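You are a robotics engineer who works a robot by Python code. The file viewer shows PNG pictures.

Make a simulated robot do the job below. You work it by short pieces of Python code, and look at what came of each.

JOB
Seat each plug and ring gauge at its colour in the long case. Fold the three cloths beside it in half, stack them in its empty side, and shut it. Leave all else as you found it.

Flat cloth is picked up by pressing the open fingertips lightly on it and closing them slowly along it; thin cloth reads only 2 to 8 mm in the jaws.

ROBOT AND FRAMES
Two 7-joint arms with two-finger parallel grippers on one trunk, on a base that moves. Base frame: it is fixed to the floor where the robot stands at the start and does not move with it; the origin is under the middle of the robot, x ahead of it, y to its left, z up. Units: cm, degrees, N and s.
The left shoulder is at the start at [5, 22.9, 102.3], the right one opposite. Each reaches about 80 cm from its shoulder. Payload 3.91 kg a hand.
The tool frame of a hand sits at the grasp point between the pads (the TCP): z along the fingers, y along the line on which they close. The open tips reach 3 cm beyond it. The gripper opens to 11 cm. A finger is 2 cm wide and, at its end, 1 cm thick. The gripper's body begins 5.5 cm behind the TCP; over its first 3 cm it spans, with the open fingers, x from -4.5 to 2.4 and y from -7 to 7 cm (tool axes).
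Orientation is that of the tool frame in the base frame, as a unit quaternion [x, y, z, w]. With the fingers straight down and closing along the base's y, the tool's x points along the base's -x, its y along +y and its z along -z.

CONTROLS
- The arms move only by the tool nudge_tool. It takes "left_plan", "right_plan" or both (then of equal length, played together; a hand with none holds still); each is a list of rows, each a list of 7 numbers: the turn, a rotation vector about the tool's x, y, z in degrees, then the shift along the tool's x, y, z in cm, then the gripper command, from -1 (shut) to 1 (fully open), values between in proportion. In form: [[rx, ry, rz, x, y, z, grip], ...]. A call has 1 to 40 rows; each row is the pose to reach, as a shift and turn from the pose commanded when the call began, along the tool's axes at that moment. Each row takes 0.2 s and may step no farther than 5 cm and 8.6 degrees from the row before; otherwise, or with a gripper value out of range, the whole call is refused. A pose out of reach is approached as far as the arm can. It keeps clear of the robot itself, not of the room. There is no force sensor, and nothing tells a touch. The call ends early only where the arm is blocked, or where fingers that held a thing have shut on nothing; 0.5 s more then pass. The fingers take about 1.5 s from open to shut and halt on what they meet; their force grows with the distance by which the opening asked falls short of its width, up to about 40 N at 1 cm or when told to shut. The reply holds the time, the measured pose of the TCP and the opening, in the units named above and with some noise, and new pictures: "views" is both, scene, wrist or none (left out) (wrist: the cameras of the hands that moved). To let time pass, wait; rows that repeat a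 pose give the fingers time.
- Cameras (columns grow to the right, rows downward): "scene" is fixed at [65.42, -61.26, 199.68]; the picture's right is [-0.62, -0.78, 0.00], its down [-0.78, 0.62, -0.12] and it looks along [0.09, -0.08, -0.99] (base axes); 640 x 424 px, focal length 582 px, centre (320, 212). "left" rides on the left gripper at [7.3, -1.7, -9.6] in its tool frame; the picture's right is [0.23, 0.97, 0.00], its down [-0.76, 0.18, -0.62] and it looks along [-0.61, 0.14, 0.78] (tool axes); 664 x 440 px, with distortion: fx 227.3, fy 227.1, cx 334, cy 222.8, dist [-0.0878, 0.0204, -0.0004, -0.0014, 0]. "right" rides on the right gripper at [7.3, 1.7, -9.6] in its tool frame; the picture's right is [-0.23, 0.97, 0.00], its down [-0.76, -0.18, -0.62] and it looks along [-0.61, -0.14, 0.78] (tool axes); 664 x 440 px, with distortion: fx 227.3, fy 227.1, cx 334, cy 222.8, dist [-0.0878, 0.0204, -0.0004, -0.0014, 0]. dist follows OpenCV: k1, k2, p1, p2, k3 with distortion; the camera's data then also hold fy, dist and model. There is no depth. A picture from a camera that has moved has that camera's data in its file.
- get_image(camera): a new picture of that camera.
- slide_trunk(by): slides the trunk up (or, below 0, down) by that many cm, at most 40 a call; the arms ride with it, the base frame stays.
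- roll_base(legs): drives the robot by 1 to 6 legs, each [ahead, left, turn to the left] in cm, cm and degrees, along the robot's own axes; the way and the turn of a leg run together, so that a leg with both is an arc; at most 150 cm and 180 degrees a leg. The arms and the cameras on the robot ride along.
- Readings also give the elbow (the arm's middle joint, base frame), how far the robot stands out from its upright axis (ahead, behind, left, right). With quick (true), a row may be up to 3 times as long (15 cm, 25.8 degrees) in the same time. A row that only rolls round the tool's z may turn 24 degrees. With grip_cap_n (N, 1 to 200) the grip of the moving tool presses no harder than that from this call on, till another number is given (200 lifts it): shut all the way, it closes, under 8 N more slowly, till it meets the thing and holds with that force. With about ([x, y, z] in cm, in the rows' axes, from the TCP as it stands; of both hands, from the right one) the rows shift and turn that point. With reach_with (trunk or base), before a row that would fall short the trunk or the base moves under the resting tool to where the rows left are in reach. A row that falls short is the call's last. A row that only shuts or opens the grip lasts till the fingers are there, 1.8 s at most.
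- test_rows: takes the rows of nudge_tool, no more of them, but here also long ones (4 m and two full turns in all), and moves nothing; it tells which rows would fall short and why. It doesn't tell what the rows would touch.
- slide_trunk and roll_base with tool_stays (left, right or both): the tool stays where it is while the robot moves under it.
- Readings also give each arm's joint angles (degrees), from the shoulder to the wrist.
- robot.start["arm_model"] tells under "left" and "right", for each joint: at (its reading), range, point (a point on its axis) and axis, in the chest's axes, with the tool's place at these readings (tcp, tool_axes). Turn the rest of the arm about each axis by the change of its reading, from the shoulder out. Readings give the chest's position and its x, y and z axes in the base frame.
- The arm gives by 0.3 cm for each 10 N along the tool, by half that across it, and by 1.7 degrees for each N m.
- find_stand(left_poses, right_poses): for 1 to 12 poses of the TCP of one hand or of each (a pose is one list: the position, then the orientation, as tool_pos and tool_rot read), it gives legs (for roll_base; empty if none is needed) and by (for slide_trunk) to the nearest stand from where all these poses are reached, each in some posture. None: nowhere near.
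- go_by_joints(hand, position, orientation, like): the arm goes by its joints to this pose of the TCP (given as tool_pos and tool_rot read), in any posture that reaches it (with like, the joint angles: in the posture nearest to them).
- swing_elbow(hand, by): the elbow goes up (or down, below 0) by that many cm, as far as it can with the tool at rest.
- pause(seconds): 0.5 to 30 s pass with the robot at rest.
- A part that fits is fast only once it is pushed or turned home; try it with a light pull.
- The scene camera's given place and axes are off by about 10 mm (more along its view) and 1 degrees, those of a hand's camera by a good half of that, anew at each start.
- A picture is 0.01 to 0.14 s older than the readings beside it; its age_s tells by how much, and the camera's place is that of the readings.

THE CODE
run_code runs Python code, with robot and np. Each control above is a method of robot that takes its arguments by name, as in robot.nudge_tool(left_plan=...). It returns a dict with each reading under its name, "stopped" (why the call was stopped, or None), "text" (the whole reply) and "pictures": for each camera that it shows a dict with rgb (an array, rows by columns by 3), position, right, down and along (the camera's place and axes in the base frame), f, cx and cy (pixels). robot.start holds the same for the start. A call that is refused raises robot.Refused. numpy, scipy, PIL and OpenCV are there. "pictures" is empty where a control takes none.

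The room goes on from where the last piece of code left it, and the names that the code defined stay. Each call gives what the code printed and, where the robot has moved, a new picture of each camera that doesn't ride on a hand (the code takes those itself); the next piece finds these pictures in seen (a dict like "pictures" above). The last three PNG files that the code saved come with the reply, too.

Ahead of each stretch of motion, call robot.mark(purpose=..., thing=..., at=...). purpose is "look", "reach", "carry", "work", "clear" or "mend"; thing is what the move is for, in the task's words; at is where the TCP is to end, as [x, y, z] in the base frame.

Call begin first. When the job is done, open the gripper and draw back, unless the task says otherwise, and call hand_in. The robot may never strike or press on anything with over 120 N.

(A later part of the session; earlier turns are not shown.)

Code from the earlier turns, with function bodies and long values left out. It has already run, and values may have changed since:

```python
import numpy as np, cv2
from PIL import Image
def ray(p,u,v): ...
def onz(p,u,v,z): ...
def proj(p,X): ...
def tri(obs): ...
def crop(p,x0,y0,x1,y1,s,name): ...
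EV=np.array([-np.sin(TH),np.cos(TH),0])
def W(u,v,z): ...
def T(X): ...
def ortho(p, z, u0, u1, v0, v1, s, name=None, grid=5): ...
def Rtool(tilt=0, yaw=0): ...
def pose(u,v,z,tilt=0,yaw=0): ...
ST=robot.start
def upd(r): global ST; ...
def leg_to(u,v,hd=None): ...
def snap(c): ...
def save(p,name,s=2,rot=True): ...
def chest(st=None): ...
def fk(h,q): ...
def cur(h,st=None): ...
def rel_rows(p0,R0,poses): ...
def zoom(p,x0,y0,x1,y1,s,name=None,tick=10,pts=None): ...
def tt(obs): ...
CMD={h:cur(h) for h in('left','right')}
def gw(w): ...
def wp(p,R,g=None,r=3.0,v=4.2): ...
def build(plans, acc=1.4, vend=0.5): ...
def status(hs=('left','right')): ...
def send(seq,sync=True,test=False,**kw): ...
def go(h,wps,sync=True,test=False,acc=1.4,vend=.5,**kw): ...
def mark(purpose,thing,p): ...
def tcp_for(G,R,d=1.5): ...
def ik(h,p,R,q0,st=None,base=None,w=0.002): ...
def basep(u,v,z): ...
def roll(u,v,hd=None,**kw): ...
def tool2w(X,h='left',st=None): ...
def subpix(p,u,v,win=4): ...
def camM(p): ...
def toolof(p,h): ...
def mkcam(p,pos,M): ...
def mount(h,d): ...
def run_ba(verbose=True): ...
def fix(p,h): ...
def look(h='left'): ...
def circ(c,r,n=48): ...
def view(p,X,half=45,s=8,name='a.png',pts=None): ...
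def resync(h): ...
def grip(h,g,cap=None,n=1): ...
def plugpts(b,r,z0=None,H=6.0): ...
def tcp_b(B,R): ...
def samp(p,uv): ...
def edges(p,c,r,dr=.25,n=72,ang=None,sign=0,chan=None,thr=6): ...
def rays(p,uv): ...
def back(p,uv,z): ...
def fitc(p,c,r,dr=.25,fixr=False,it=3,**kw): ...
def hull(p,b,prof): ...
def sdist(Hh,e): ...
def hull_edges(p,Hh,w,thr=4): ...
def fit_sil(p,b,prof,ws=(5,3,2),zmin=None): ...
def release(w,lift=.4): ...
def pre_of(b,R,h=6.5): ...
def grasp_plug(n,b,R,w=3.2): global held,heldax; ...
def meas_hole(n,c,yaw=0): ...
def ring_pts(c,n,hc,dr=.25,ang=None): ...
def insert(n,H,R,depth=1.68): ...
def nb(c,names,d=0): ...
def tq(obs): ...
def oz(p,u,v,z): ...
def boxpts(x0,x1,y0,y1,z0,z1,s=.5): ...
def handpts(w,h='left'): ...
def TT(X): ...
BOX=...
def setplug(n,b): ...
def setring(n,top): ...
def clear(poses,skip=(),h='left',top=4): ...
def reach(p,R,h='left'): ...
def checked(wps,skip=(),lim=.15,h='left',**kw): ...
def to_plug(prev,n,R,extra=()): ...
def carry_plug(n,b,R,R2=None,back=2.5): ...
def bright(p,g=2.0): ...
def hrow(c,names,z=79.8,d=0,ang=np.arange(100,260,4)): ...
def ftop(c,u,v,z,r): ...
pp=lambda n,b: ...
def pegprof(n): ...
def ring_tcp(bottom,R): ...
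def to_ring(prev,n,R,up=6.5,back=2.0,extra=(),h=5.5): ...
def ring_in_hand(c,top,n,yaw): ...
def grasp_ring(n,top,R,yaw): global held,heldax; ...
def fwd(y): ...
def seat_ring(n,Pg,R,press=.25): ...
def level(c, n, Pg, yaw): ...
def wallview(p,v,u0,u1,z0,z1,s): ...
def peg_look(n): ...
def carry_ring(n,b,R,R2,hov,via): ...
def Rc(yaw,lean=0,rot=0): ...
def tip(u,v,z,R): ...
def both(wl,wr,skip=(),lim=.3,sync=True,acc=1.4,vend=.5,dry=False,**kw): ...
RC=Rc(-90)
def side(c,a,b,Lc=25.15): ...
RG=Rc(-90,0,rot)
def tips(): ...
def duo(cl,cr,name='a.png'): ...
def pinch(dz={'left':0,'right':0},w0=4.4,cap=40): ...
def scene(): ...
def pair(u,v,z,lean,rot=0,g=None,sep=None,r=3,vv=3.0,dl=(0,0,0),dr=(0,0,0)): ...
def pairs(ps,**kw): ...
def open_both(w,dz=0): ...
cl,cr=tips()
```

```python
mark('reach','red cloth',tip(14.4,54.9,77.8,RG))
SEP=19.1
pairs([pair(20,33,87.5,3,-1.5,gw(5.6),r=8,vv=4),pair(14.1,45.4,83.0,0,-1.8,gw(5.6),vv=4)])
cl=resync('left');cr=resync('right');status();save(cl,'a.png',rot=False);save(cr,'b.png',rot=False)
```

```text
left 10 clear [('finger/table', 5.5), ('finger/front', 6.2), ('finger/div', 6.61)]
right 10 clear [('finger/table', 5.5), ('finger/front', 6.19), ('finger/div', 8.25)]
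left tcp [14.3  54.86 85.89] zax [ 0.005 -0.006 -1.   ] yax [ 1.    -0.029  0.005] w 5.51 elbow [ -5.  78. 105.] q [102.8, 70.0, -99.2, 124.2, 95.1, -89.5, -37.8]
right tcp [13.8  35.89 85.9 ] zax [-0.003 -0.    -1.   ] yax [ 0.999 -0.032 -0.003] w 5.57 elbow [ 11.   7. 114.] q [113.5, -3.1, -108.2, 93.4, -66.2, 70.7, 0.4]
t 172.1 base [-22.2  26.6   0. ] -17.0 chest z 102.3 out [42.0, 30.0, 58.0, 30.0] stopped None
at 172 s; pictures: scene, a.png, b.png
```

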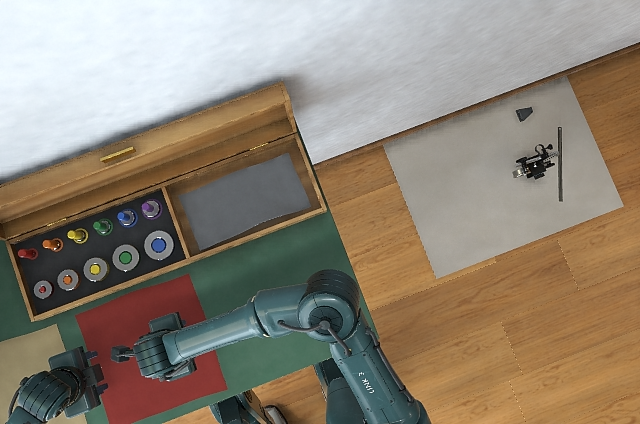

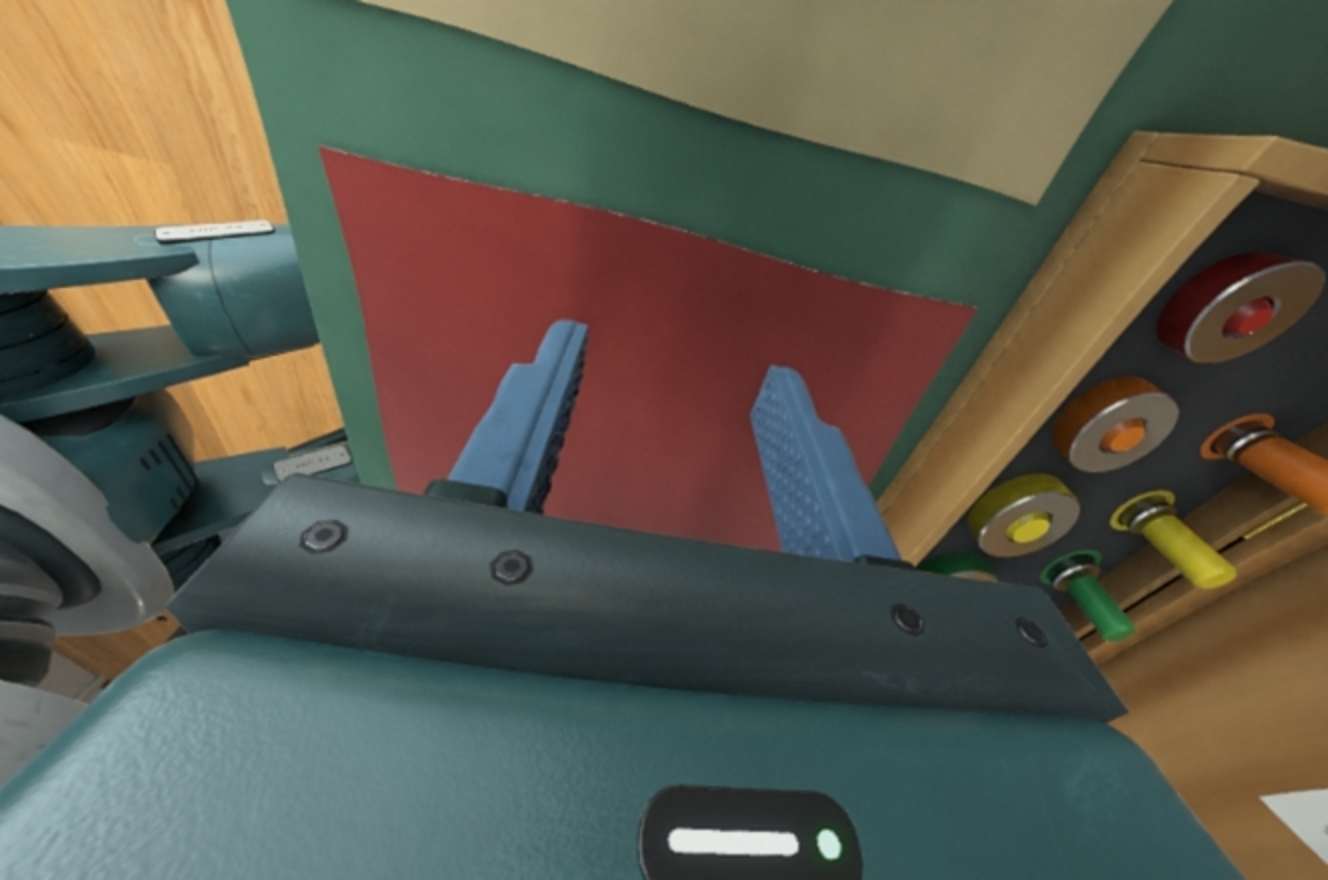

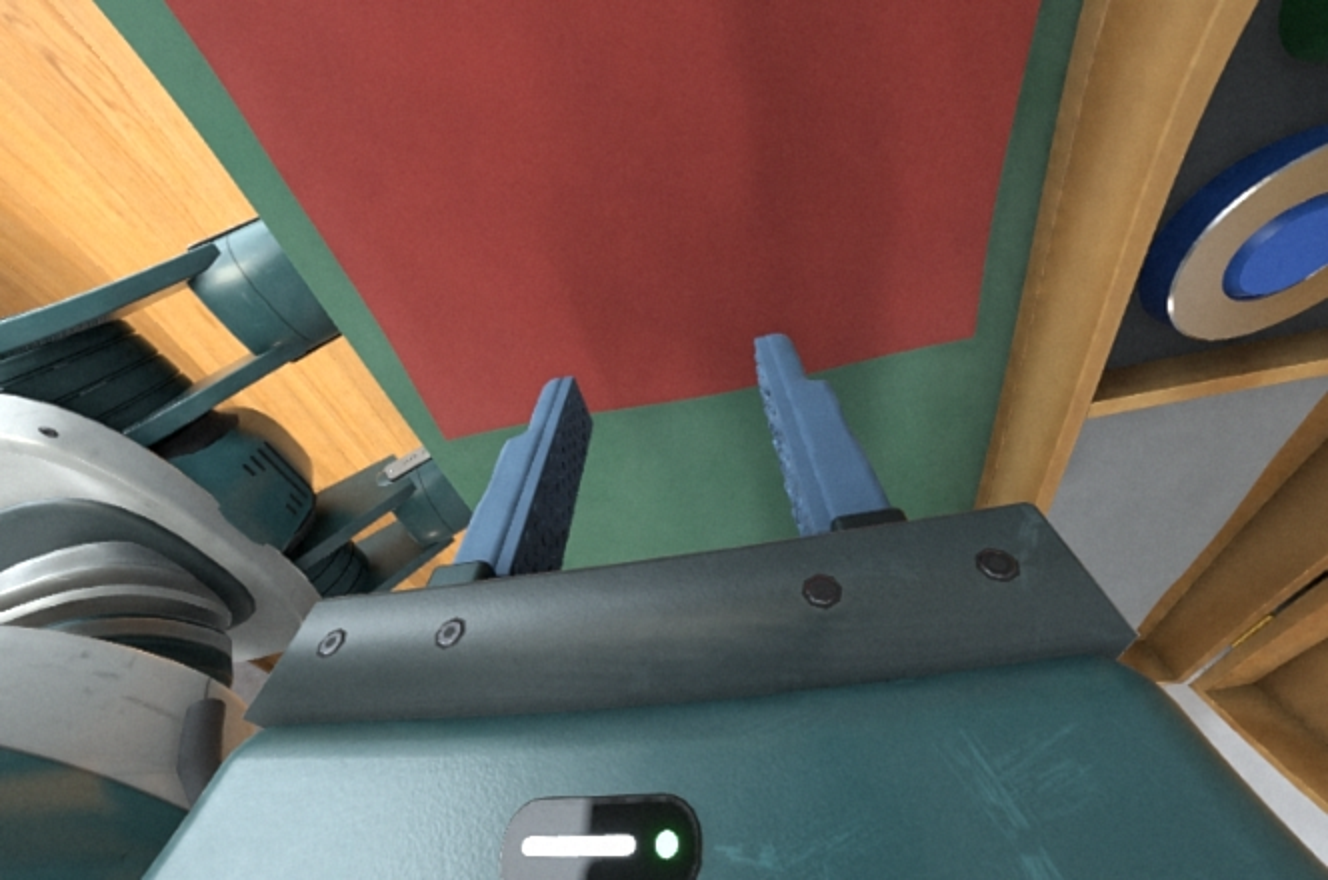

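```python
sl=side(cl,(318,146),(978,309));sr=side(cr,(446,440),(975,336))
def pinch_pts(sl,sr):
    ml=(sl[0]+sl[1])/2;mr=(sr[0]+sr[1])/2
    return np.array([ml[0]+.05,ml[1]-3.3]),np.array([mr[0]+.15,mr[1]+2.9]),ml[2],mr[2]
PL,PRr,zl,zr=pinch_pts(sl,sr);print(PL,PRr,zl,zr)
rot=-np.degrees(np.arctan2(PL[0]-PRr[0],PL[1]-PRr[1]));RG=Rc(-90,0,rot);print(rot)
both([wp(tip(*PL,zl+1.1,RG),RG,v=2,r=.5),wp(tip(*PL,zl+.06-.28,RG),RG,v=.5)],[wp(tip(*PRr,zr+1.1,RG),RG),wp(tip(*PRr,zr+.13-.28,RG),RG)],skip=('table',),sync=False,vend=.25)
cl,cr=tips();duo(cl,cr)
```

```text
at 77.6 [ 1.11 58.25 77.6 ] [26.56 57.59 77.6 ] len 25.46 -> z 77.81 [ 1.25 58.29 77.81] [26.39 57.64 77.81]
at 77.6 [ 1.09 32.42 77.6 ] [26.47 31.71 77.6 ] len 25.39 -> z 77.77 [ 1.23 32.52 77.77] [26.37 31.82 77.77]
[13.87002326 54.66748656] [13.94990314 35.07045492] 77.8130186404843 77.7711046938569
0.2335432676063373
left 6 clear [('body/front', 9.41), ('finger/front', 9.52), ('finger/insert', 10.68)]
right 6 clear [('body/front', 9.35), ('finger/front', 9.5), ('body/div', 9.65)]
  left off [0.03 0.06 0.41] 0.29
  right off [0.14 0.05 0.21] 0.31
left tip [13.84 54.7  77.96] minus cmd [-0.03  0.03  0.36] w 5.51
right tip [14.06 35.02 77.89] minus cmd [ 0.11 -0.05  0.27] w 5.57
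at 174 s; pictures: scene, a.png
```

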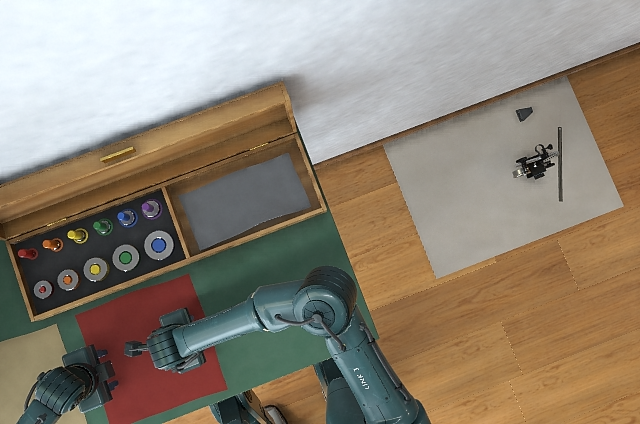

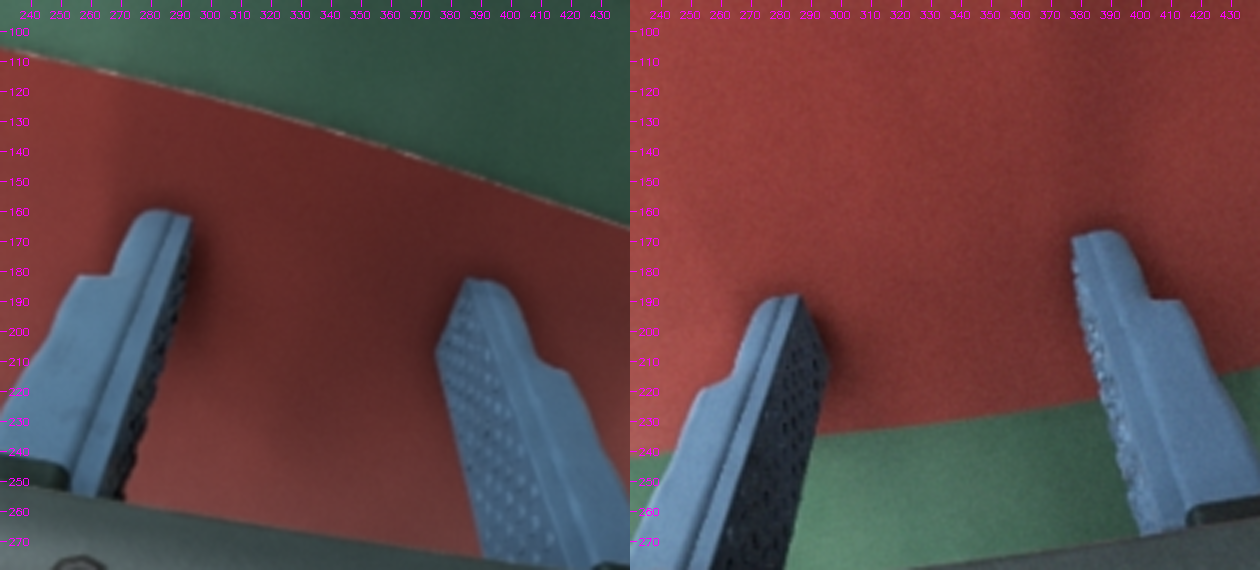

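```python
mark('work','red cloth',tip(*PL,77.9,RG))
t0=ST['time'];pinch({'left':0,'right':0},w0=5.55);print(ST['time']-t0)
cl,cr=tips();duo(cl,cr)
Image.fromarray(np.hstack([ortho(cl,77.85,-2,30,46,62,25,None,2),ortho(cr,77.8,-2,30,28,44,25,None,2)])).save('b.png')
```

```text
left off [ 0.04 -0.01  0.4 ] 0.43
8.400000000000006
left tip [13.9  54.63 77.95] minus cmd [ 0.03 -0.03  0.36] w 0.2
right tip [13.93 35.05 77.89] minus cmd [-0.02 -0.02  0.27] w 0.41
at 182 s; pictures: scene, a.png, b.png
```

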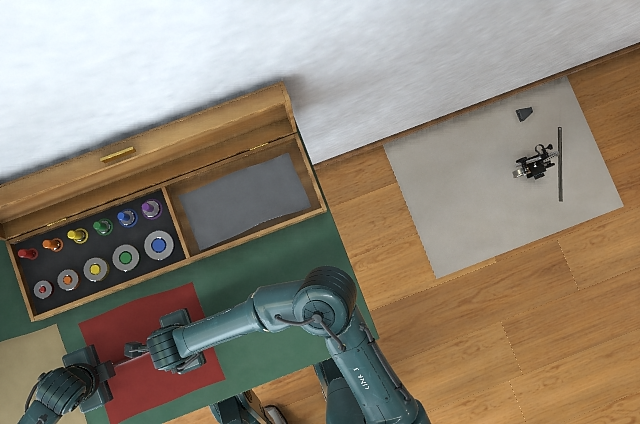

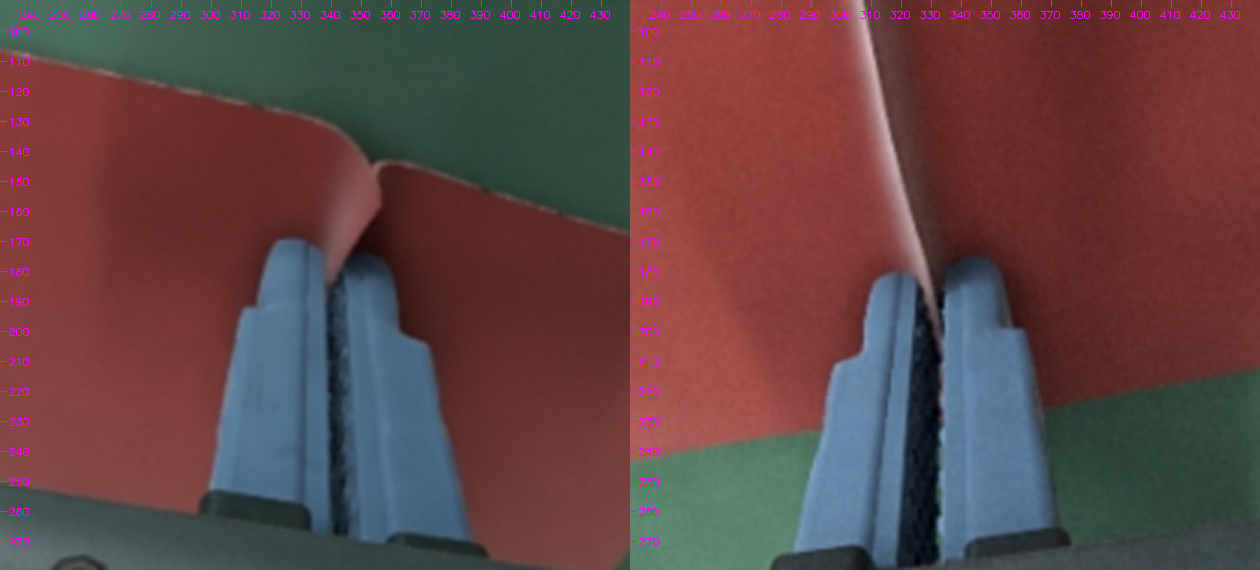

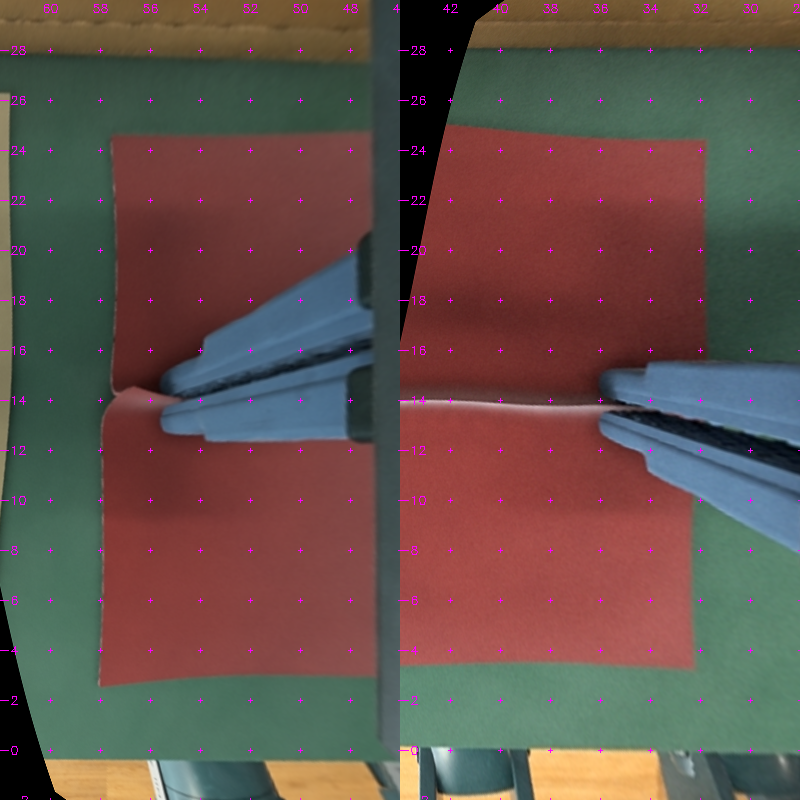

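```python
def carry_cloth(name,zoff):
    global SEP
    SEP=np.linalg.norm(PL-PRr);um,vm=(PL+PRr)/2;s2=SEP-.3
    mark('carry',name,tip(32.2,25.4,80.7,Rc(-90,17)))
    r=pairs([pair(um,vm,88,0,rot,vv=2),pair(um+2,vm-2,95,6,0,vv=2.5,sep=SEP-.1,r=4),pair(33,17,95.2,20,-1,sep=s2,r=6,vv=3.2),pair(41.5,15.8,94.6,28,-1,sep=s2,r=2,vv=2.2),pair(44.0,15.8,90.5+zoff,30,-1,sep=s2,vv=1.2)],skip=('table',),acc=.7,sync=False,lim=1)
    SEP=s2;return r
carry_cloth('red cloth',.3)
cl,cr=tips();status();save(cl,'a.png',rot=False);save(cr,'b.png',rot=False)
```

```text
left 25 clear [('body/lidtop', 1.66), ('finger/lidtop', 3.07), ('finger/lidback', 3.6)]
right 25 clear [('body/lidtop', 1.92), ('body/lidR', 2.93), ('finger/lidtop', 3.37)]
left tip [44.2  25.43 90.62] minus cmd [ 0.03 -0.02 -0.18] w 0.2
right tip [43.83  6.07 90.92] minus cmd [-0.   -0.08  0.12] w 0.23
left tcp [42.75 25.51 93.32] zax [ 0.495 -0.006 -0.869] yax [ 0.869 -0.014  0.495] w 0.2 elbow [ 13.  48. 108.] q [102.0, 0.4, -97.4, 52.4, 80.3, -73.2, -36.2]
right tcp [42.3   6.21 93.45] zax [ 0.504 -0.01  -0.864] yax [ 0.864 -0.013  0.504] w 0.23 elbow [  8. -11. 112.] q [113.3, 31.6, -114.7, 75.8, -89.5, 61.6, -43.5]
t 187.5 base [-22.2  26.7   0. ] -17.0 chest z 102.3 out [67.0, 30.0, 30.0, 45.0] stopped None
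at 188 s; pictures: scene, a.png, b.png
```

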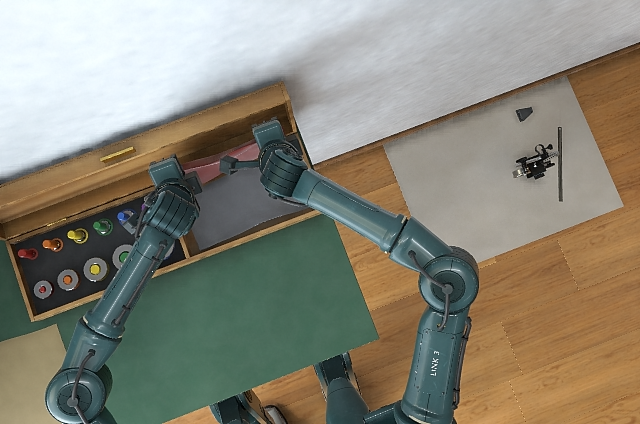

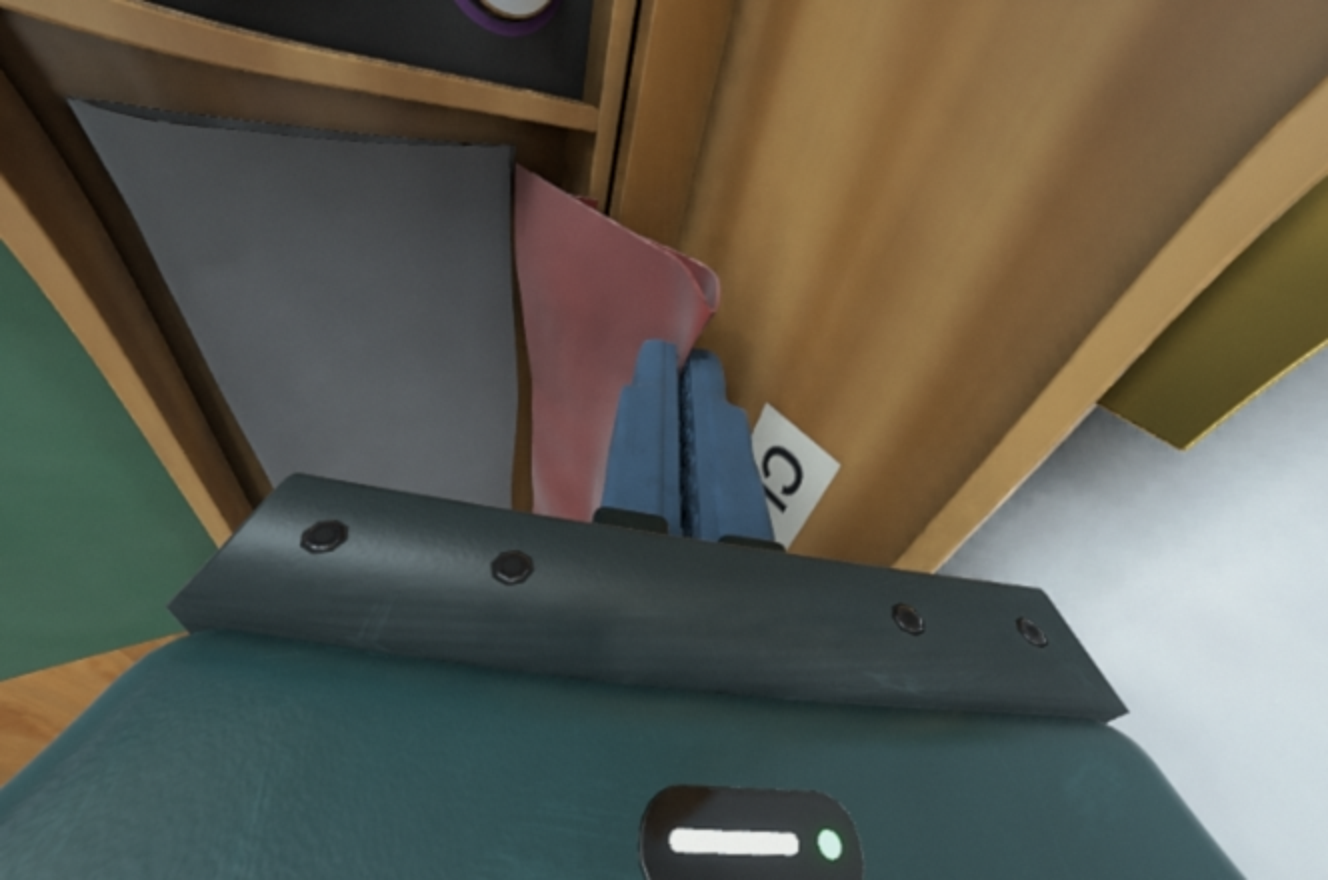

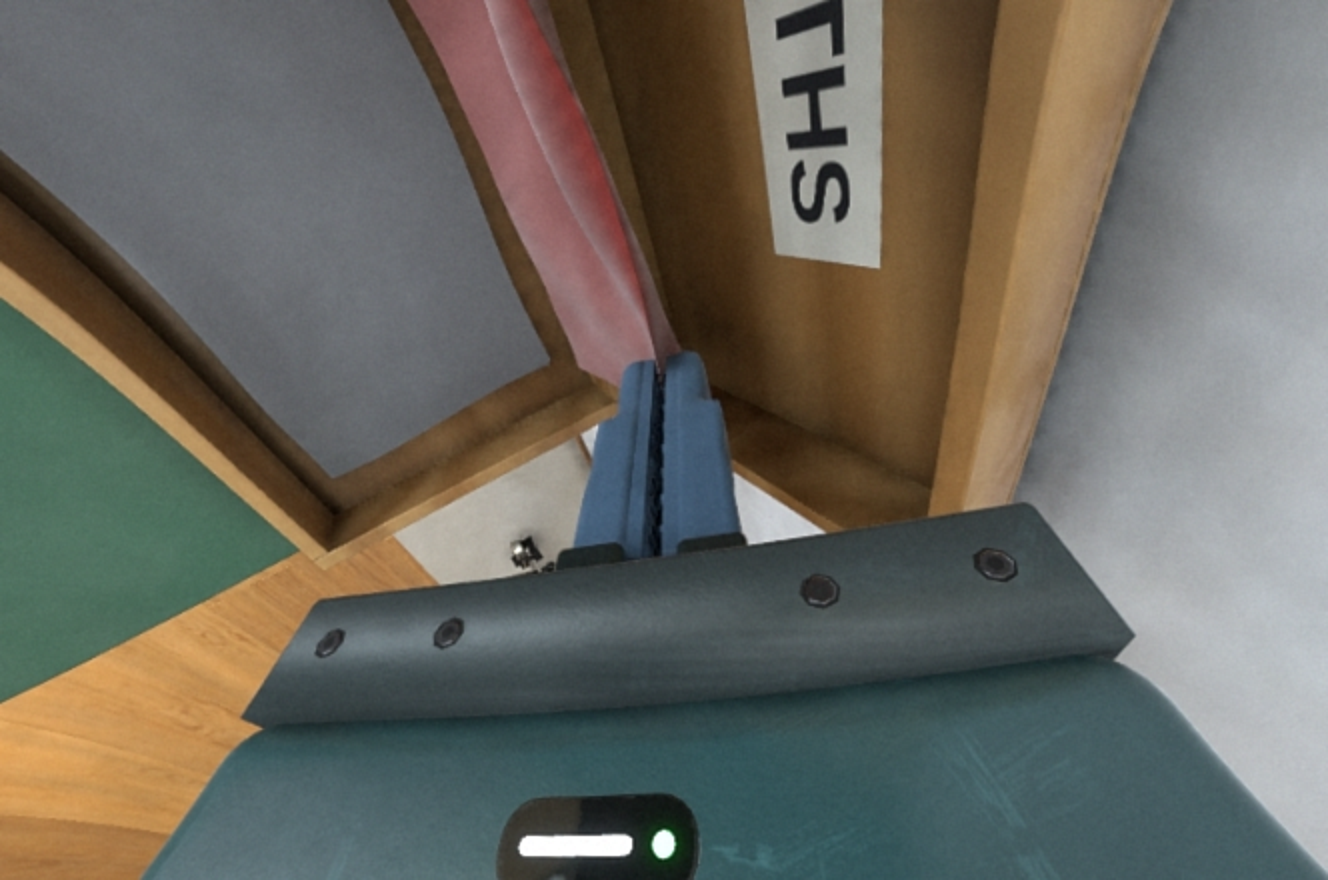

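```python
def lay(zoff,uend=32.1):
    return pairs([pair(43.0,15.8,88.9+zoff,30,-1,r=1.5,vv=1),pair(38.2,15.8,85.0+zoff,30,-1,vv=1.3),pair(34.2,15.8,81.7+zoff,26,-1,r=1,vv=1.3),pair(uend,15.8,80.5+zoff,16,-.5,vv=1.3)],acc=.6,sync=False,lim=.25)
lay(.3)
cl,cr=tips();save(cl,'a.png',rot=False);save(cr,'b.png',rot=False)
```

```text
left 16 clear [('finger/front', 0.68), ('body/lidtop', 1.77), ('finger/table', 2.82)]
right 16 clear [('finger/front', 0.6), ('body/lidtop', 2.11), ('finger/table', 2.82)]
left tip [32.2  25.42 80.74] minus cmd [ 0.01 -0.02 -0.06] w 0.2
right tip [32.1   6.09 80.9 ] minus cmd [ 0.08 -0.06  0.1 ] w 0.2
at 191 s; pictures: scene, a.png, b.png
```

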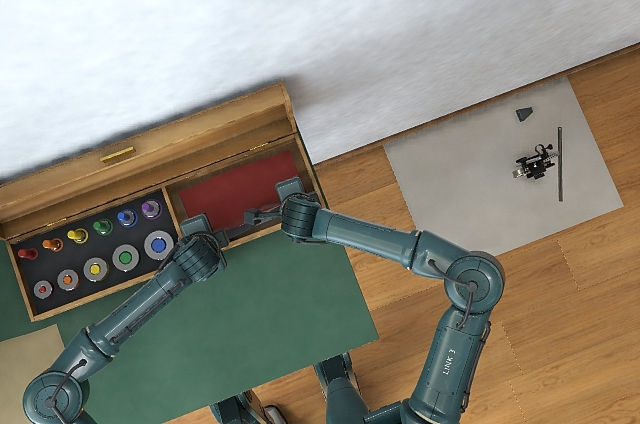

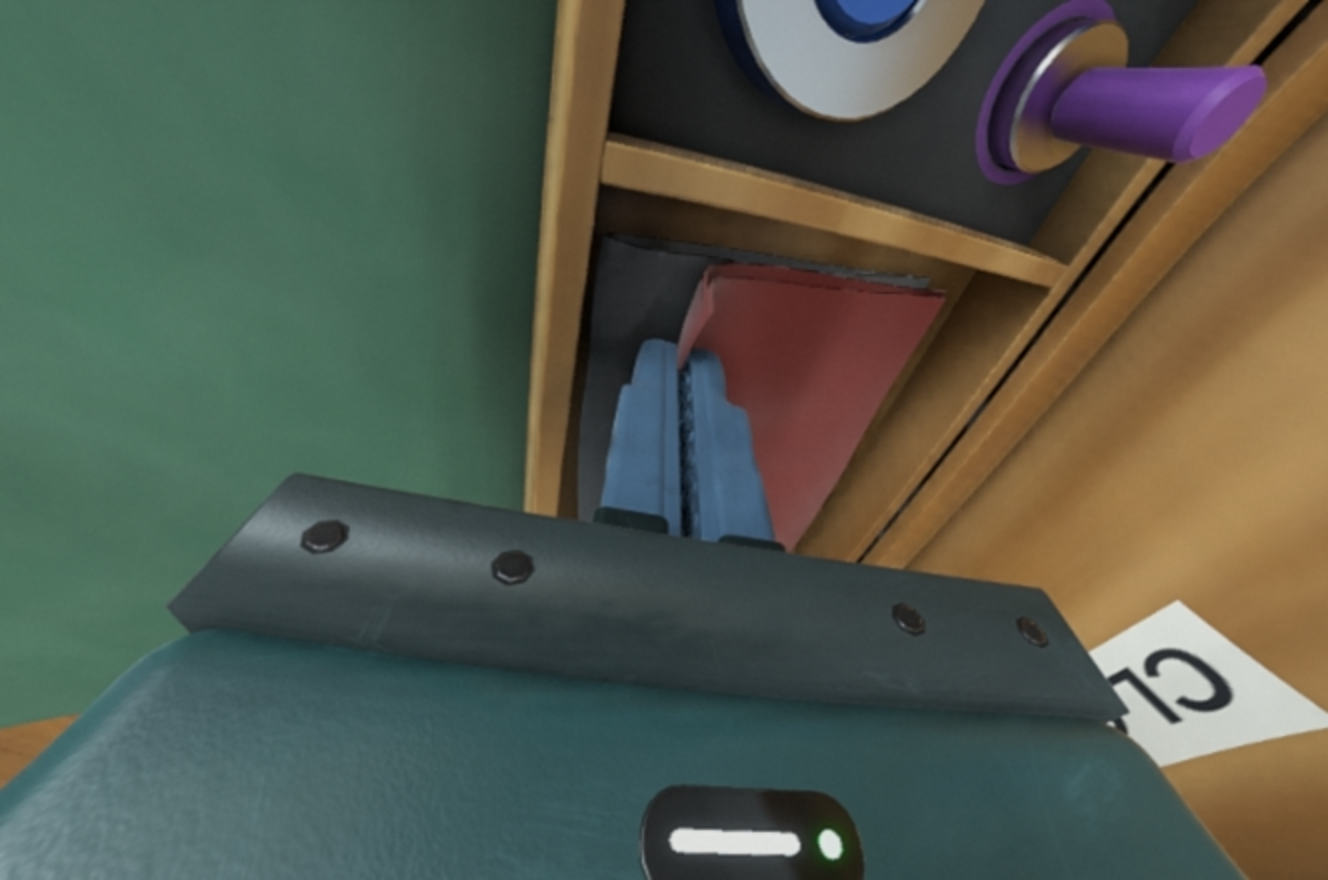

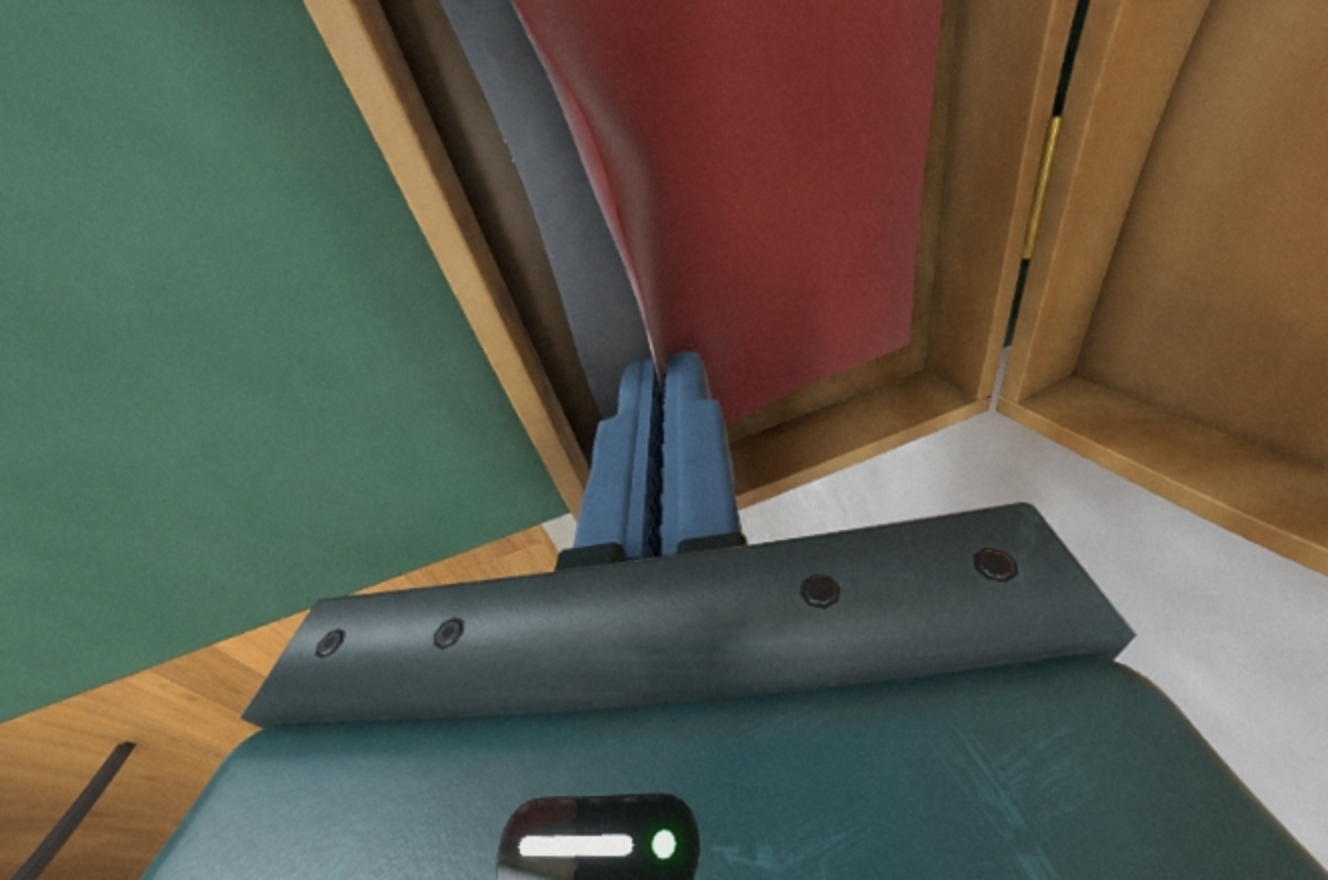

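```python
mark('clear','red cloth',tip(31.5,25.4,86,RC))
open_both(2.0,.1)
a1,b1=pair(31.9,15.8,85.3,14,-.5,gw(2.2),vv=1.5,r=1.5);a2,b2=pair(26,22,88.5,8,-.5,gw(3.5),vv=3,r=4)
RT=Rc(-90,0,-1)
mark('reach','tan cloth',tip(14.0,64,77.8,RT))
both([a1,a2,wp(tip(14.0,64,82,RT),RT,gw(10))],[b1,b2,wp(tip(15,24,86,RT),RT,gw(5.6))],lim=.25)
cl=resync('left');cr=resync('right');status();ortho(cl,77.8,-3,31,50,80,25,'a.png',2);ortho(scene(),79.1,24,50,-4,36,28,'b.png',2);
```

```text
left 17 clear [('finger/front', 1.24), ('finger/table', 4.11), ('finger/div', 4.13)]
right 17 clear [('finger/front', 1.08), ('finger/rightw', 3.77), ('finger/table', 4.11)]
left tcp [14.04 64.05 85.12] zax [ 0.002 -0.001 -1.   ] yax [ 1.    -0.016  0.002] w 10.09 elbow [-11.  80. 103.] q [101.8, 82.5, -99.1, 118.6, 92.5, -91.5, -55.0]
right tcp [15.01 24.09 89.01] zax [ 0.002 -0.001 -1.   ] yax [ 1.    -0.017  0.002] w 5.51 elbow [ 10.  -4. 116.] q [118.1, 18.7, -109.2, 109.4, -67.2, 73.4, -6.1]
t 195.9 base [-22.2  26.7   0. ] -17.0 chest z 102.29 out [43.0, 30.0, 60.0, 37.0] stopped None
at 196 s; pictures: scene, a.png, b.png
```

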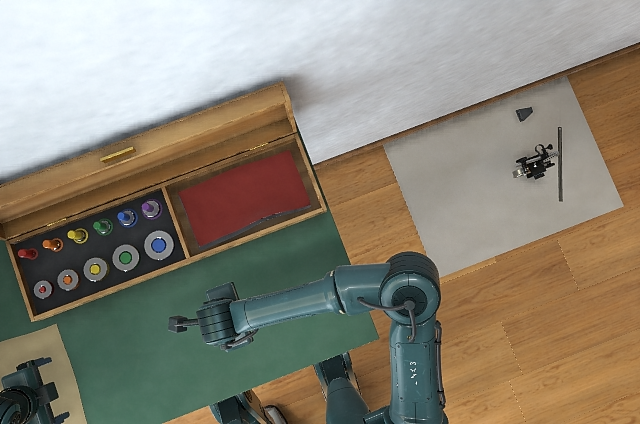

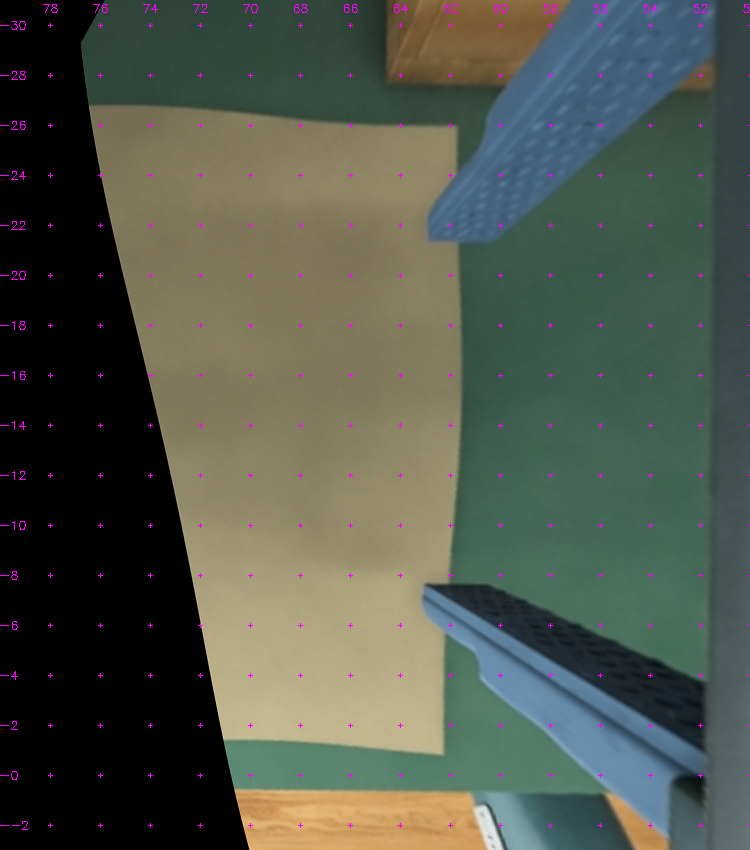

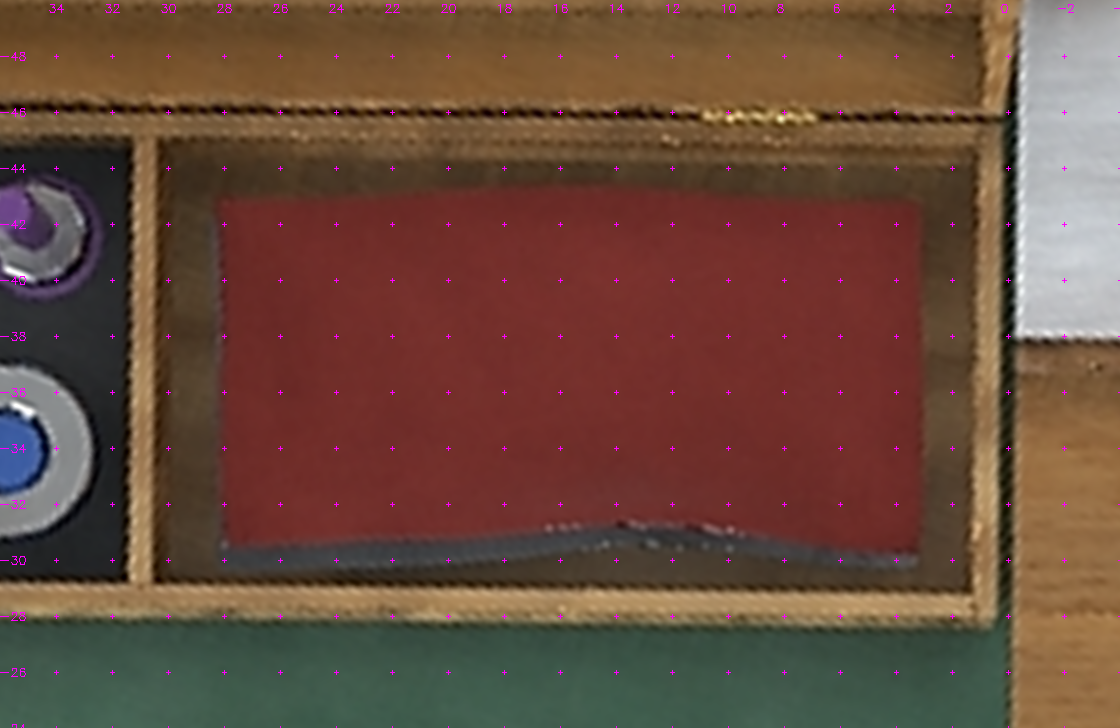

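```python
mark('work','tan cloth',tip(13.6,41.7,77.8,RT))
go('left',[wp(tip(13.7,63.7,79,RT),RT,v=2,r=.5),wp(tip(13.7,63.7,77.7,RT),RT,v=.5)],sync=False,vend=.25)
cl,cr=tips()
go('left',[wp(tip(13.65,58.7,77.7,RT),RT,v=1.2)],sync=False,acc=.5)
cl,cr=tips();ortho(cl,77.8,-3,31,46,76,25,'a.png',2);
```

```text
left off [0.02 0.05 0.33] 0.35
left tip [13.68 63.72 77.97] minus cmd [-0.02  0.02  0.27] w 10.09
right tip [15.03 23.95 86.08] minus cmd [ 0.   -0.05  0.02] w 5.51
  left off [0.03 0.24 0.31] 0.96
left tip [13.63 58.9  77.94] minus cmd [-0.02  0.2   0.24] w 9.8
right tip [15.01 23.99 86.06] minus cmd [-0.02 -0.02  0.  ] w 5.51
at 199 s; pictures: scene, a.png
```

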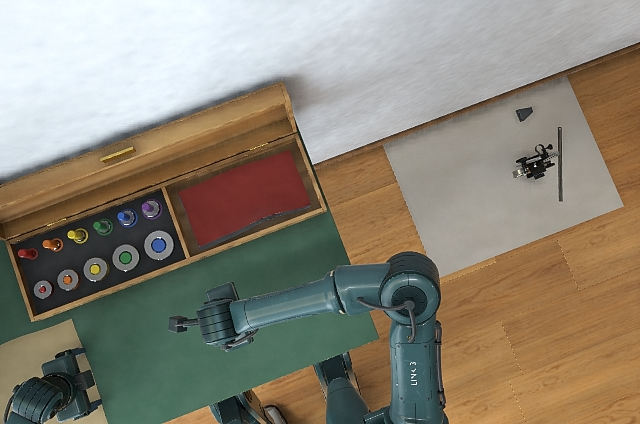

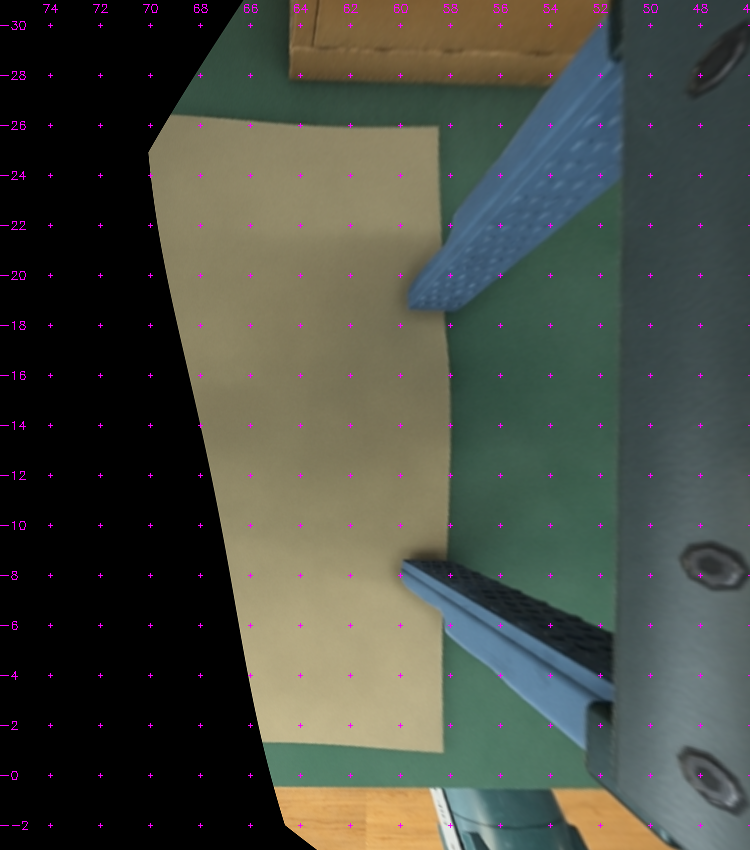

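```python
mark('work','tan cloth',tip(13.5,44,77.8,RT))
go('left',[wp(tip(13.65,59.2,79.2,RT),RT,v=1.2,r=.6),wp(tip(13.65,65,79.2,RT),RT,v=2,r=.6),wp(tip(13.65,65.3,77.76,RT),RT,v=.6)],sync=False,vend=.25)
go('left',[wp(tip(13.5,44.3,77.76,RT),RT,v=2.2)],sync=False,acc=.6)
cl,cr=tips();ortho(cl,77.8,-3,31,34,64,25,'a.png',2);ortho(scene(),77.7,-4,32,20,76,20,'b.png',2);
```

```text
left off [0.01 0.01 0.25] 0.37
  left off [0.04 0.17 0.24] 0.51
left tip [13.49 44.46 77.92] minus cmd [-0.01  0.16  0.16] w 9.98
right tip [15.02 23.99 86.06] minus cmd [-0.01 -0.02  0.  ] w 5.51
at 204 s; pictures: scene, a.png, b.png
```

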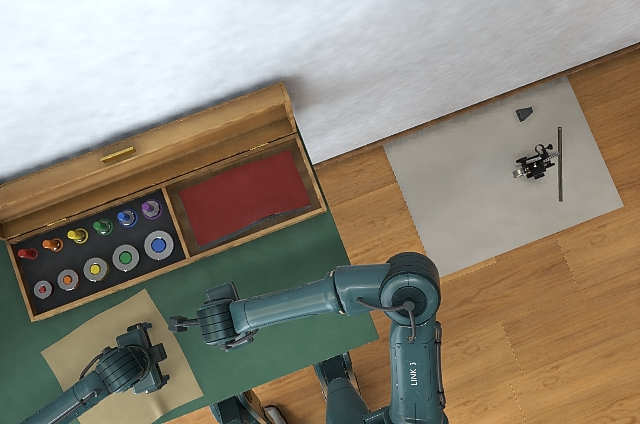

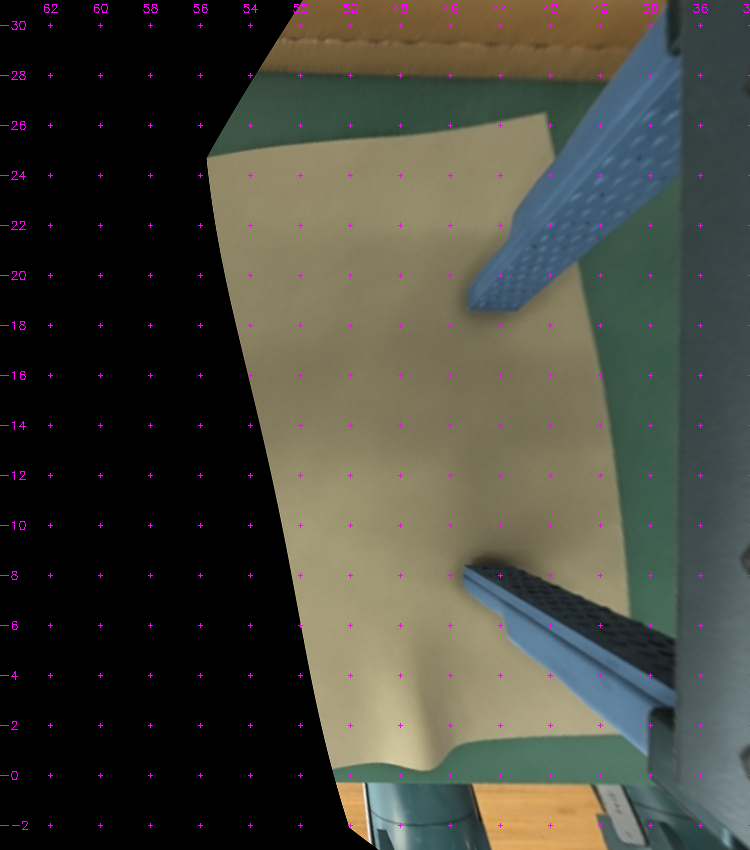

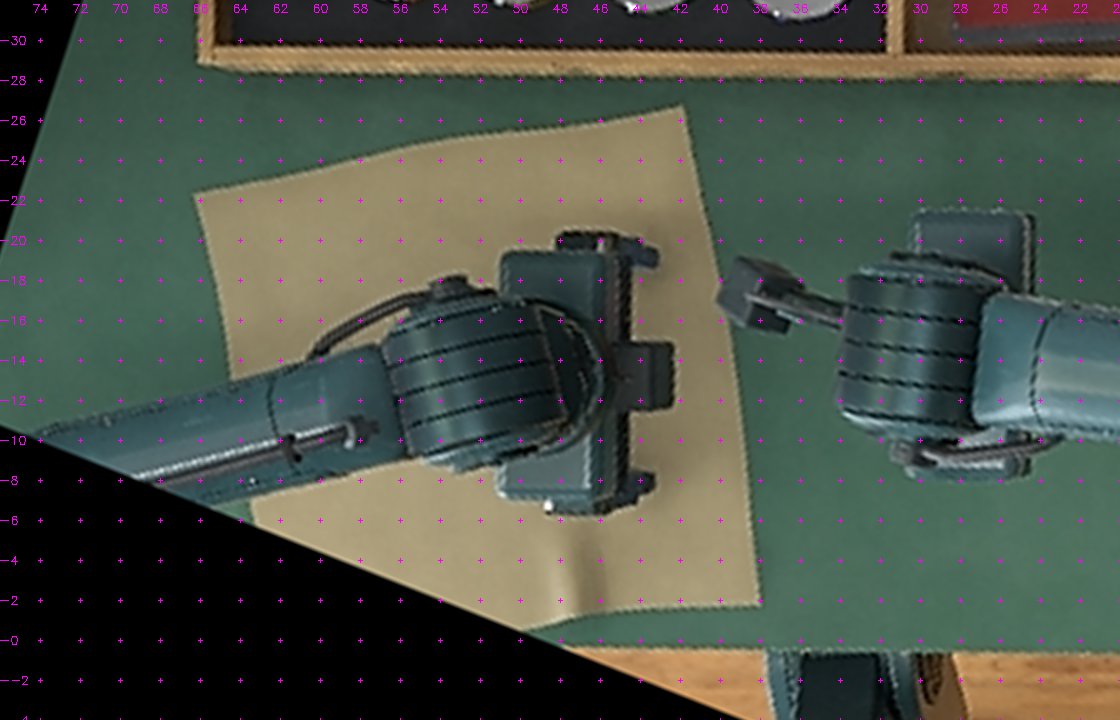

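```python
RT=Rc(-90,0,10)
mark('reach','tan cloth',tip(10.6,61.1,77.8,RT))
Rl=CMD['left'][1];pr_=CMD['right'][0]
both([wp(tip(13.5,44.6,81,Rl),Rl,v=2,r=2),wp(tip(10.6,61.1,83,RT),RT,gw(5.6))],[wp(pr_+.5*EV,CMD['right'][1]),wp(tip(13.8,42.9,83,RT),RT,gw(5.6))],skip=('table',))
cl=resync('left');cr=resync('right');status();save(cl,'a.png',rot=False);save(cr,'b.png',rot=False)
```

```text
left 9 clear [('finger/front', 7.73), ('finger/insert', 8.99), ('body/front', 10.44)]
right 9 clear [('finger/front', 9.96), ('finger/div', 10.14), ('finger/insert', 11.69)]
left tcp [10.62 61.11 86.1 ] zax [ 0.001  0.002 -1.   ] yax [0.985 0.172 0.001] w 5.51 elbow [-13.  80. 103.] q [102.1, 84.6, -96.9, 128.1, 93.9, -93.4, -36.7]
right tcp [13.74 42.95 85.98] zax [ 0.005  0.004 -1.   ] yax [0.985 0.175 0.005] w 5.51 elbow [ 11.  14. 112.] q [109.2, -15.1, -104.5, 77.9, -67.3, 75.5, -12.2]
t 205.9 base [-22.2  26.7   0. ] -17.0 chest z 102.41 out [42.0, 30.0, 60.0, 30.0] stopped None
at 206 s; pictures: scene, a.png, b.png
```

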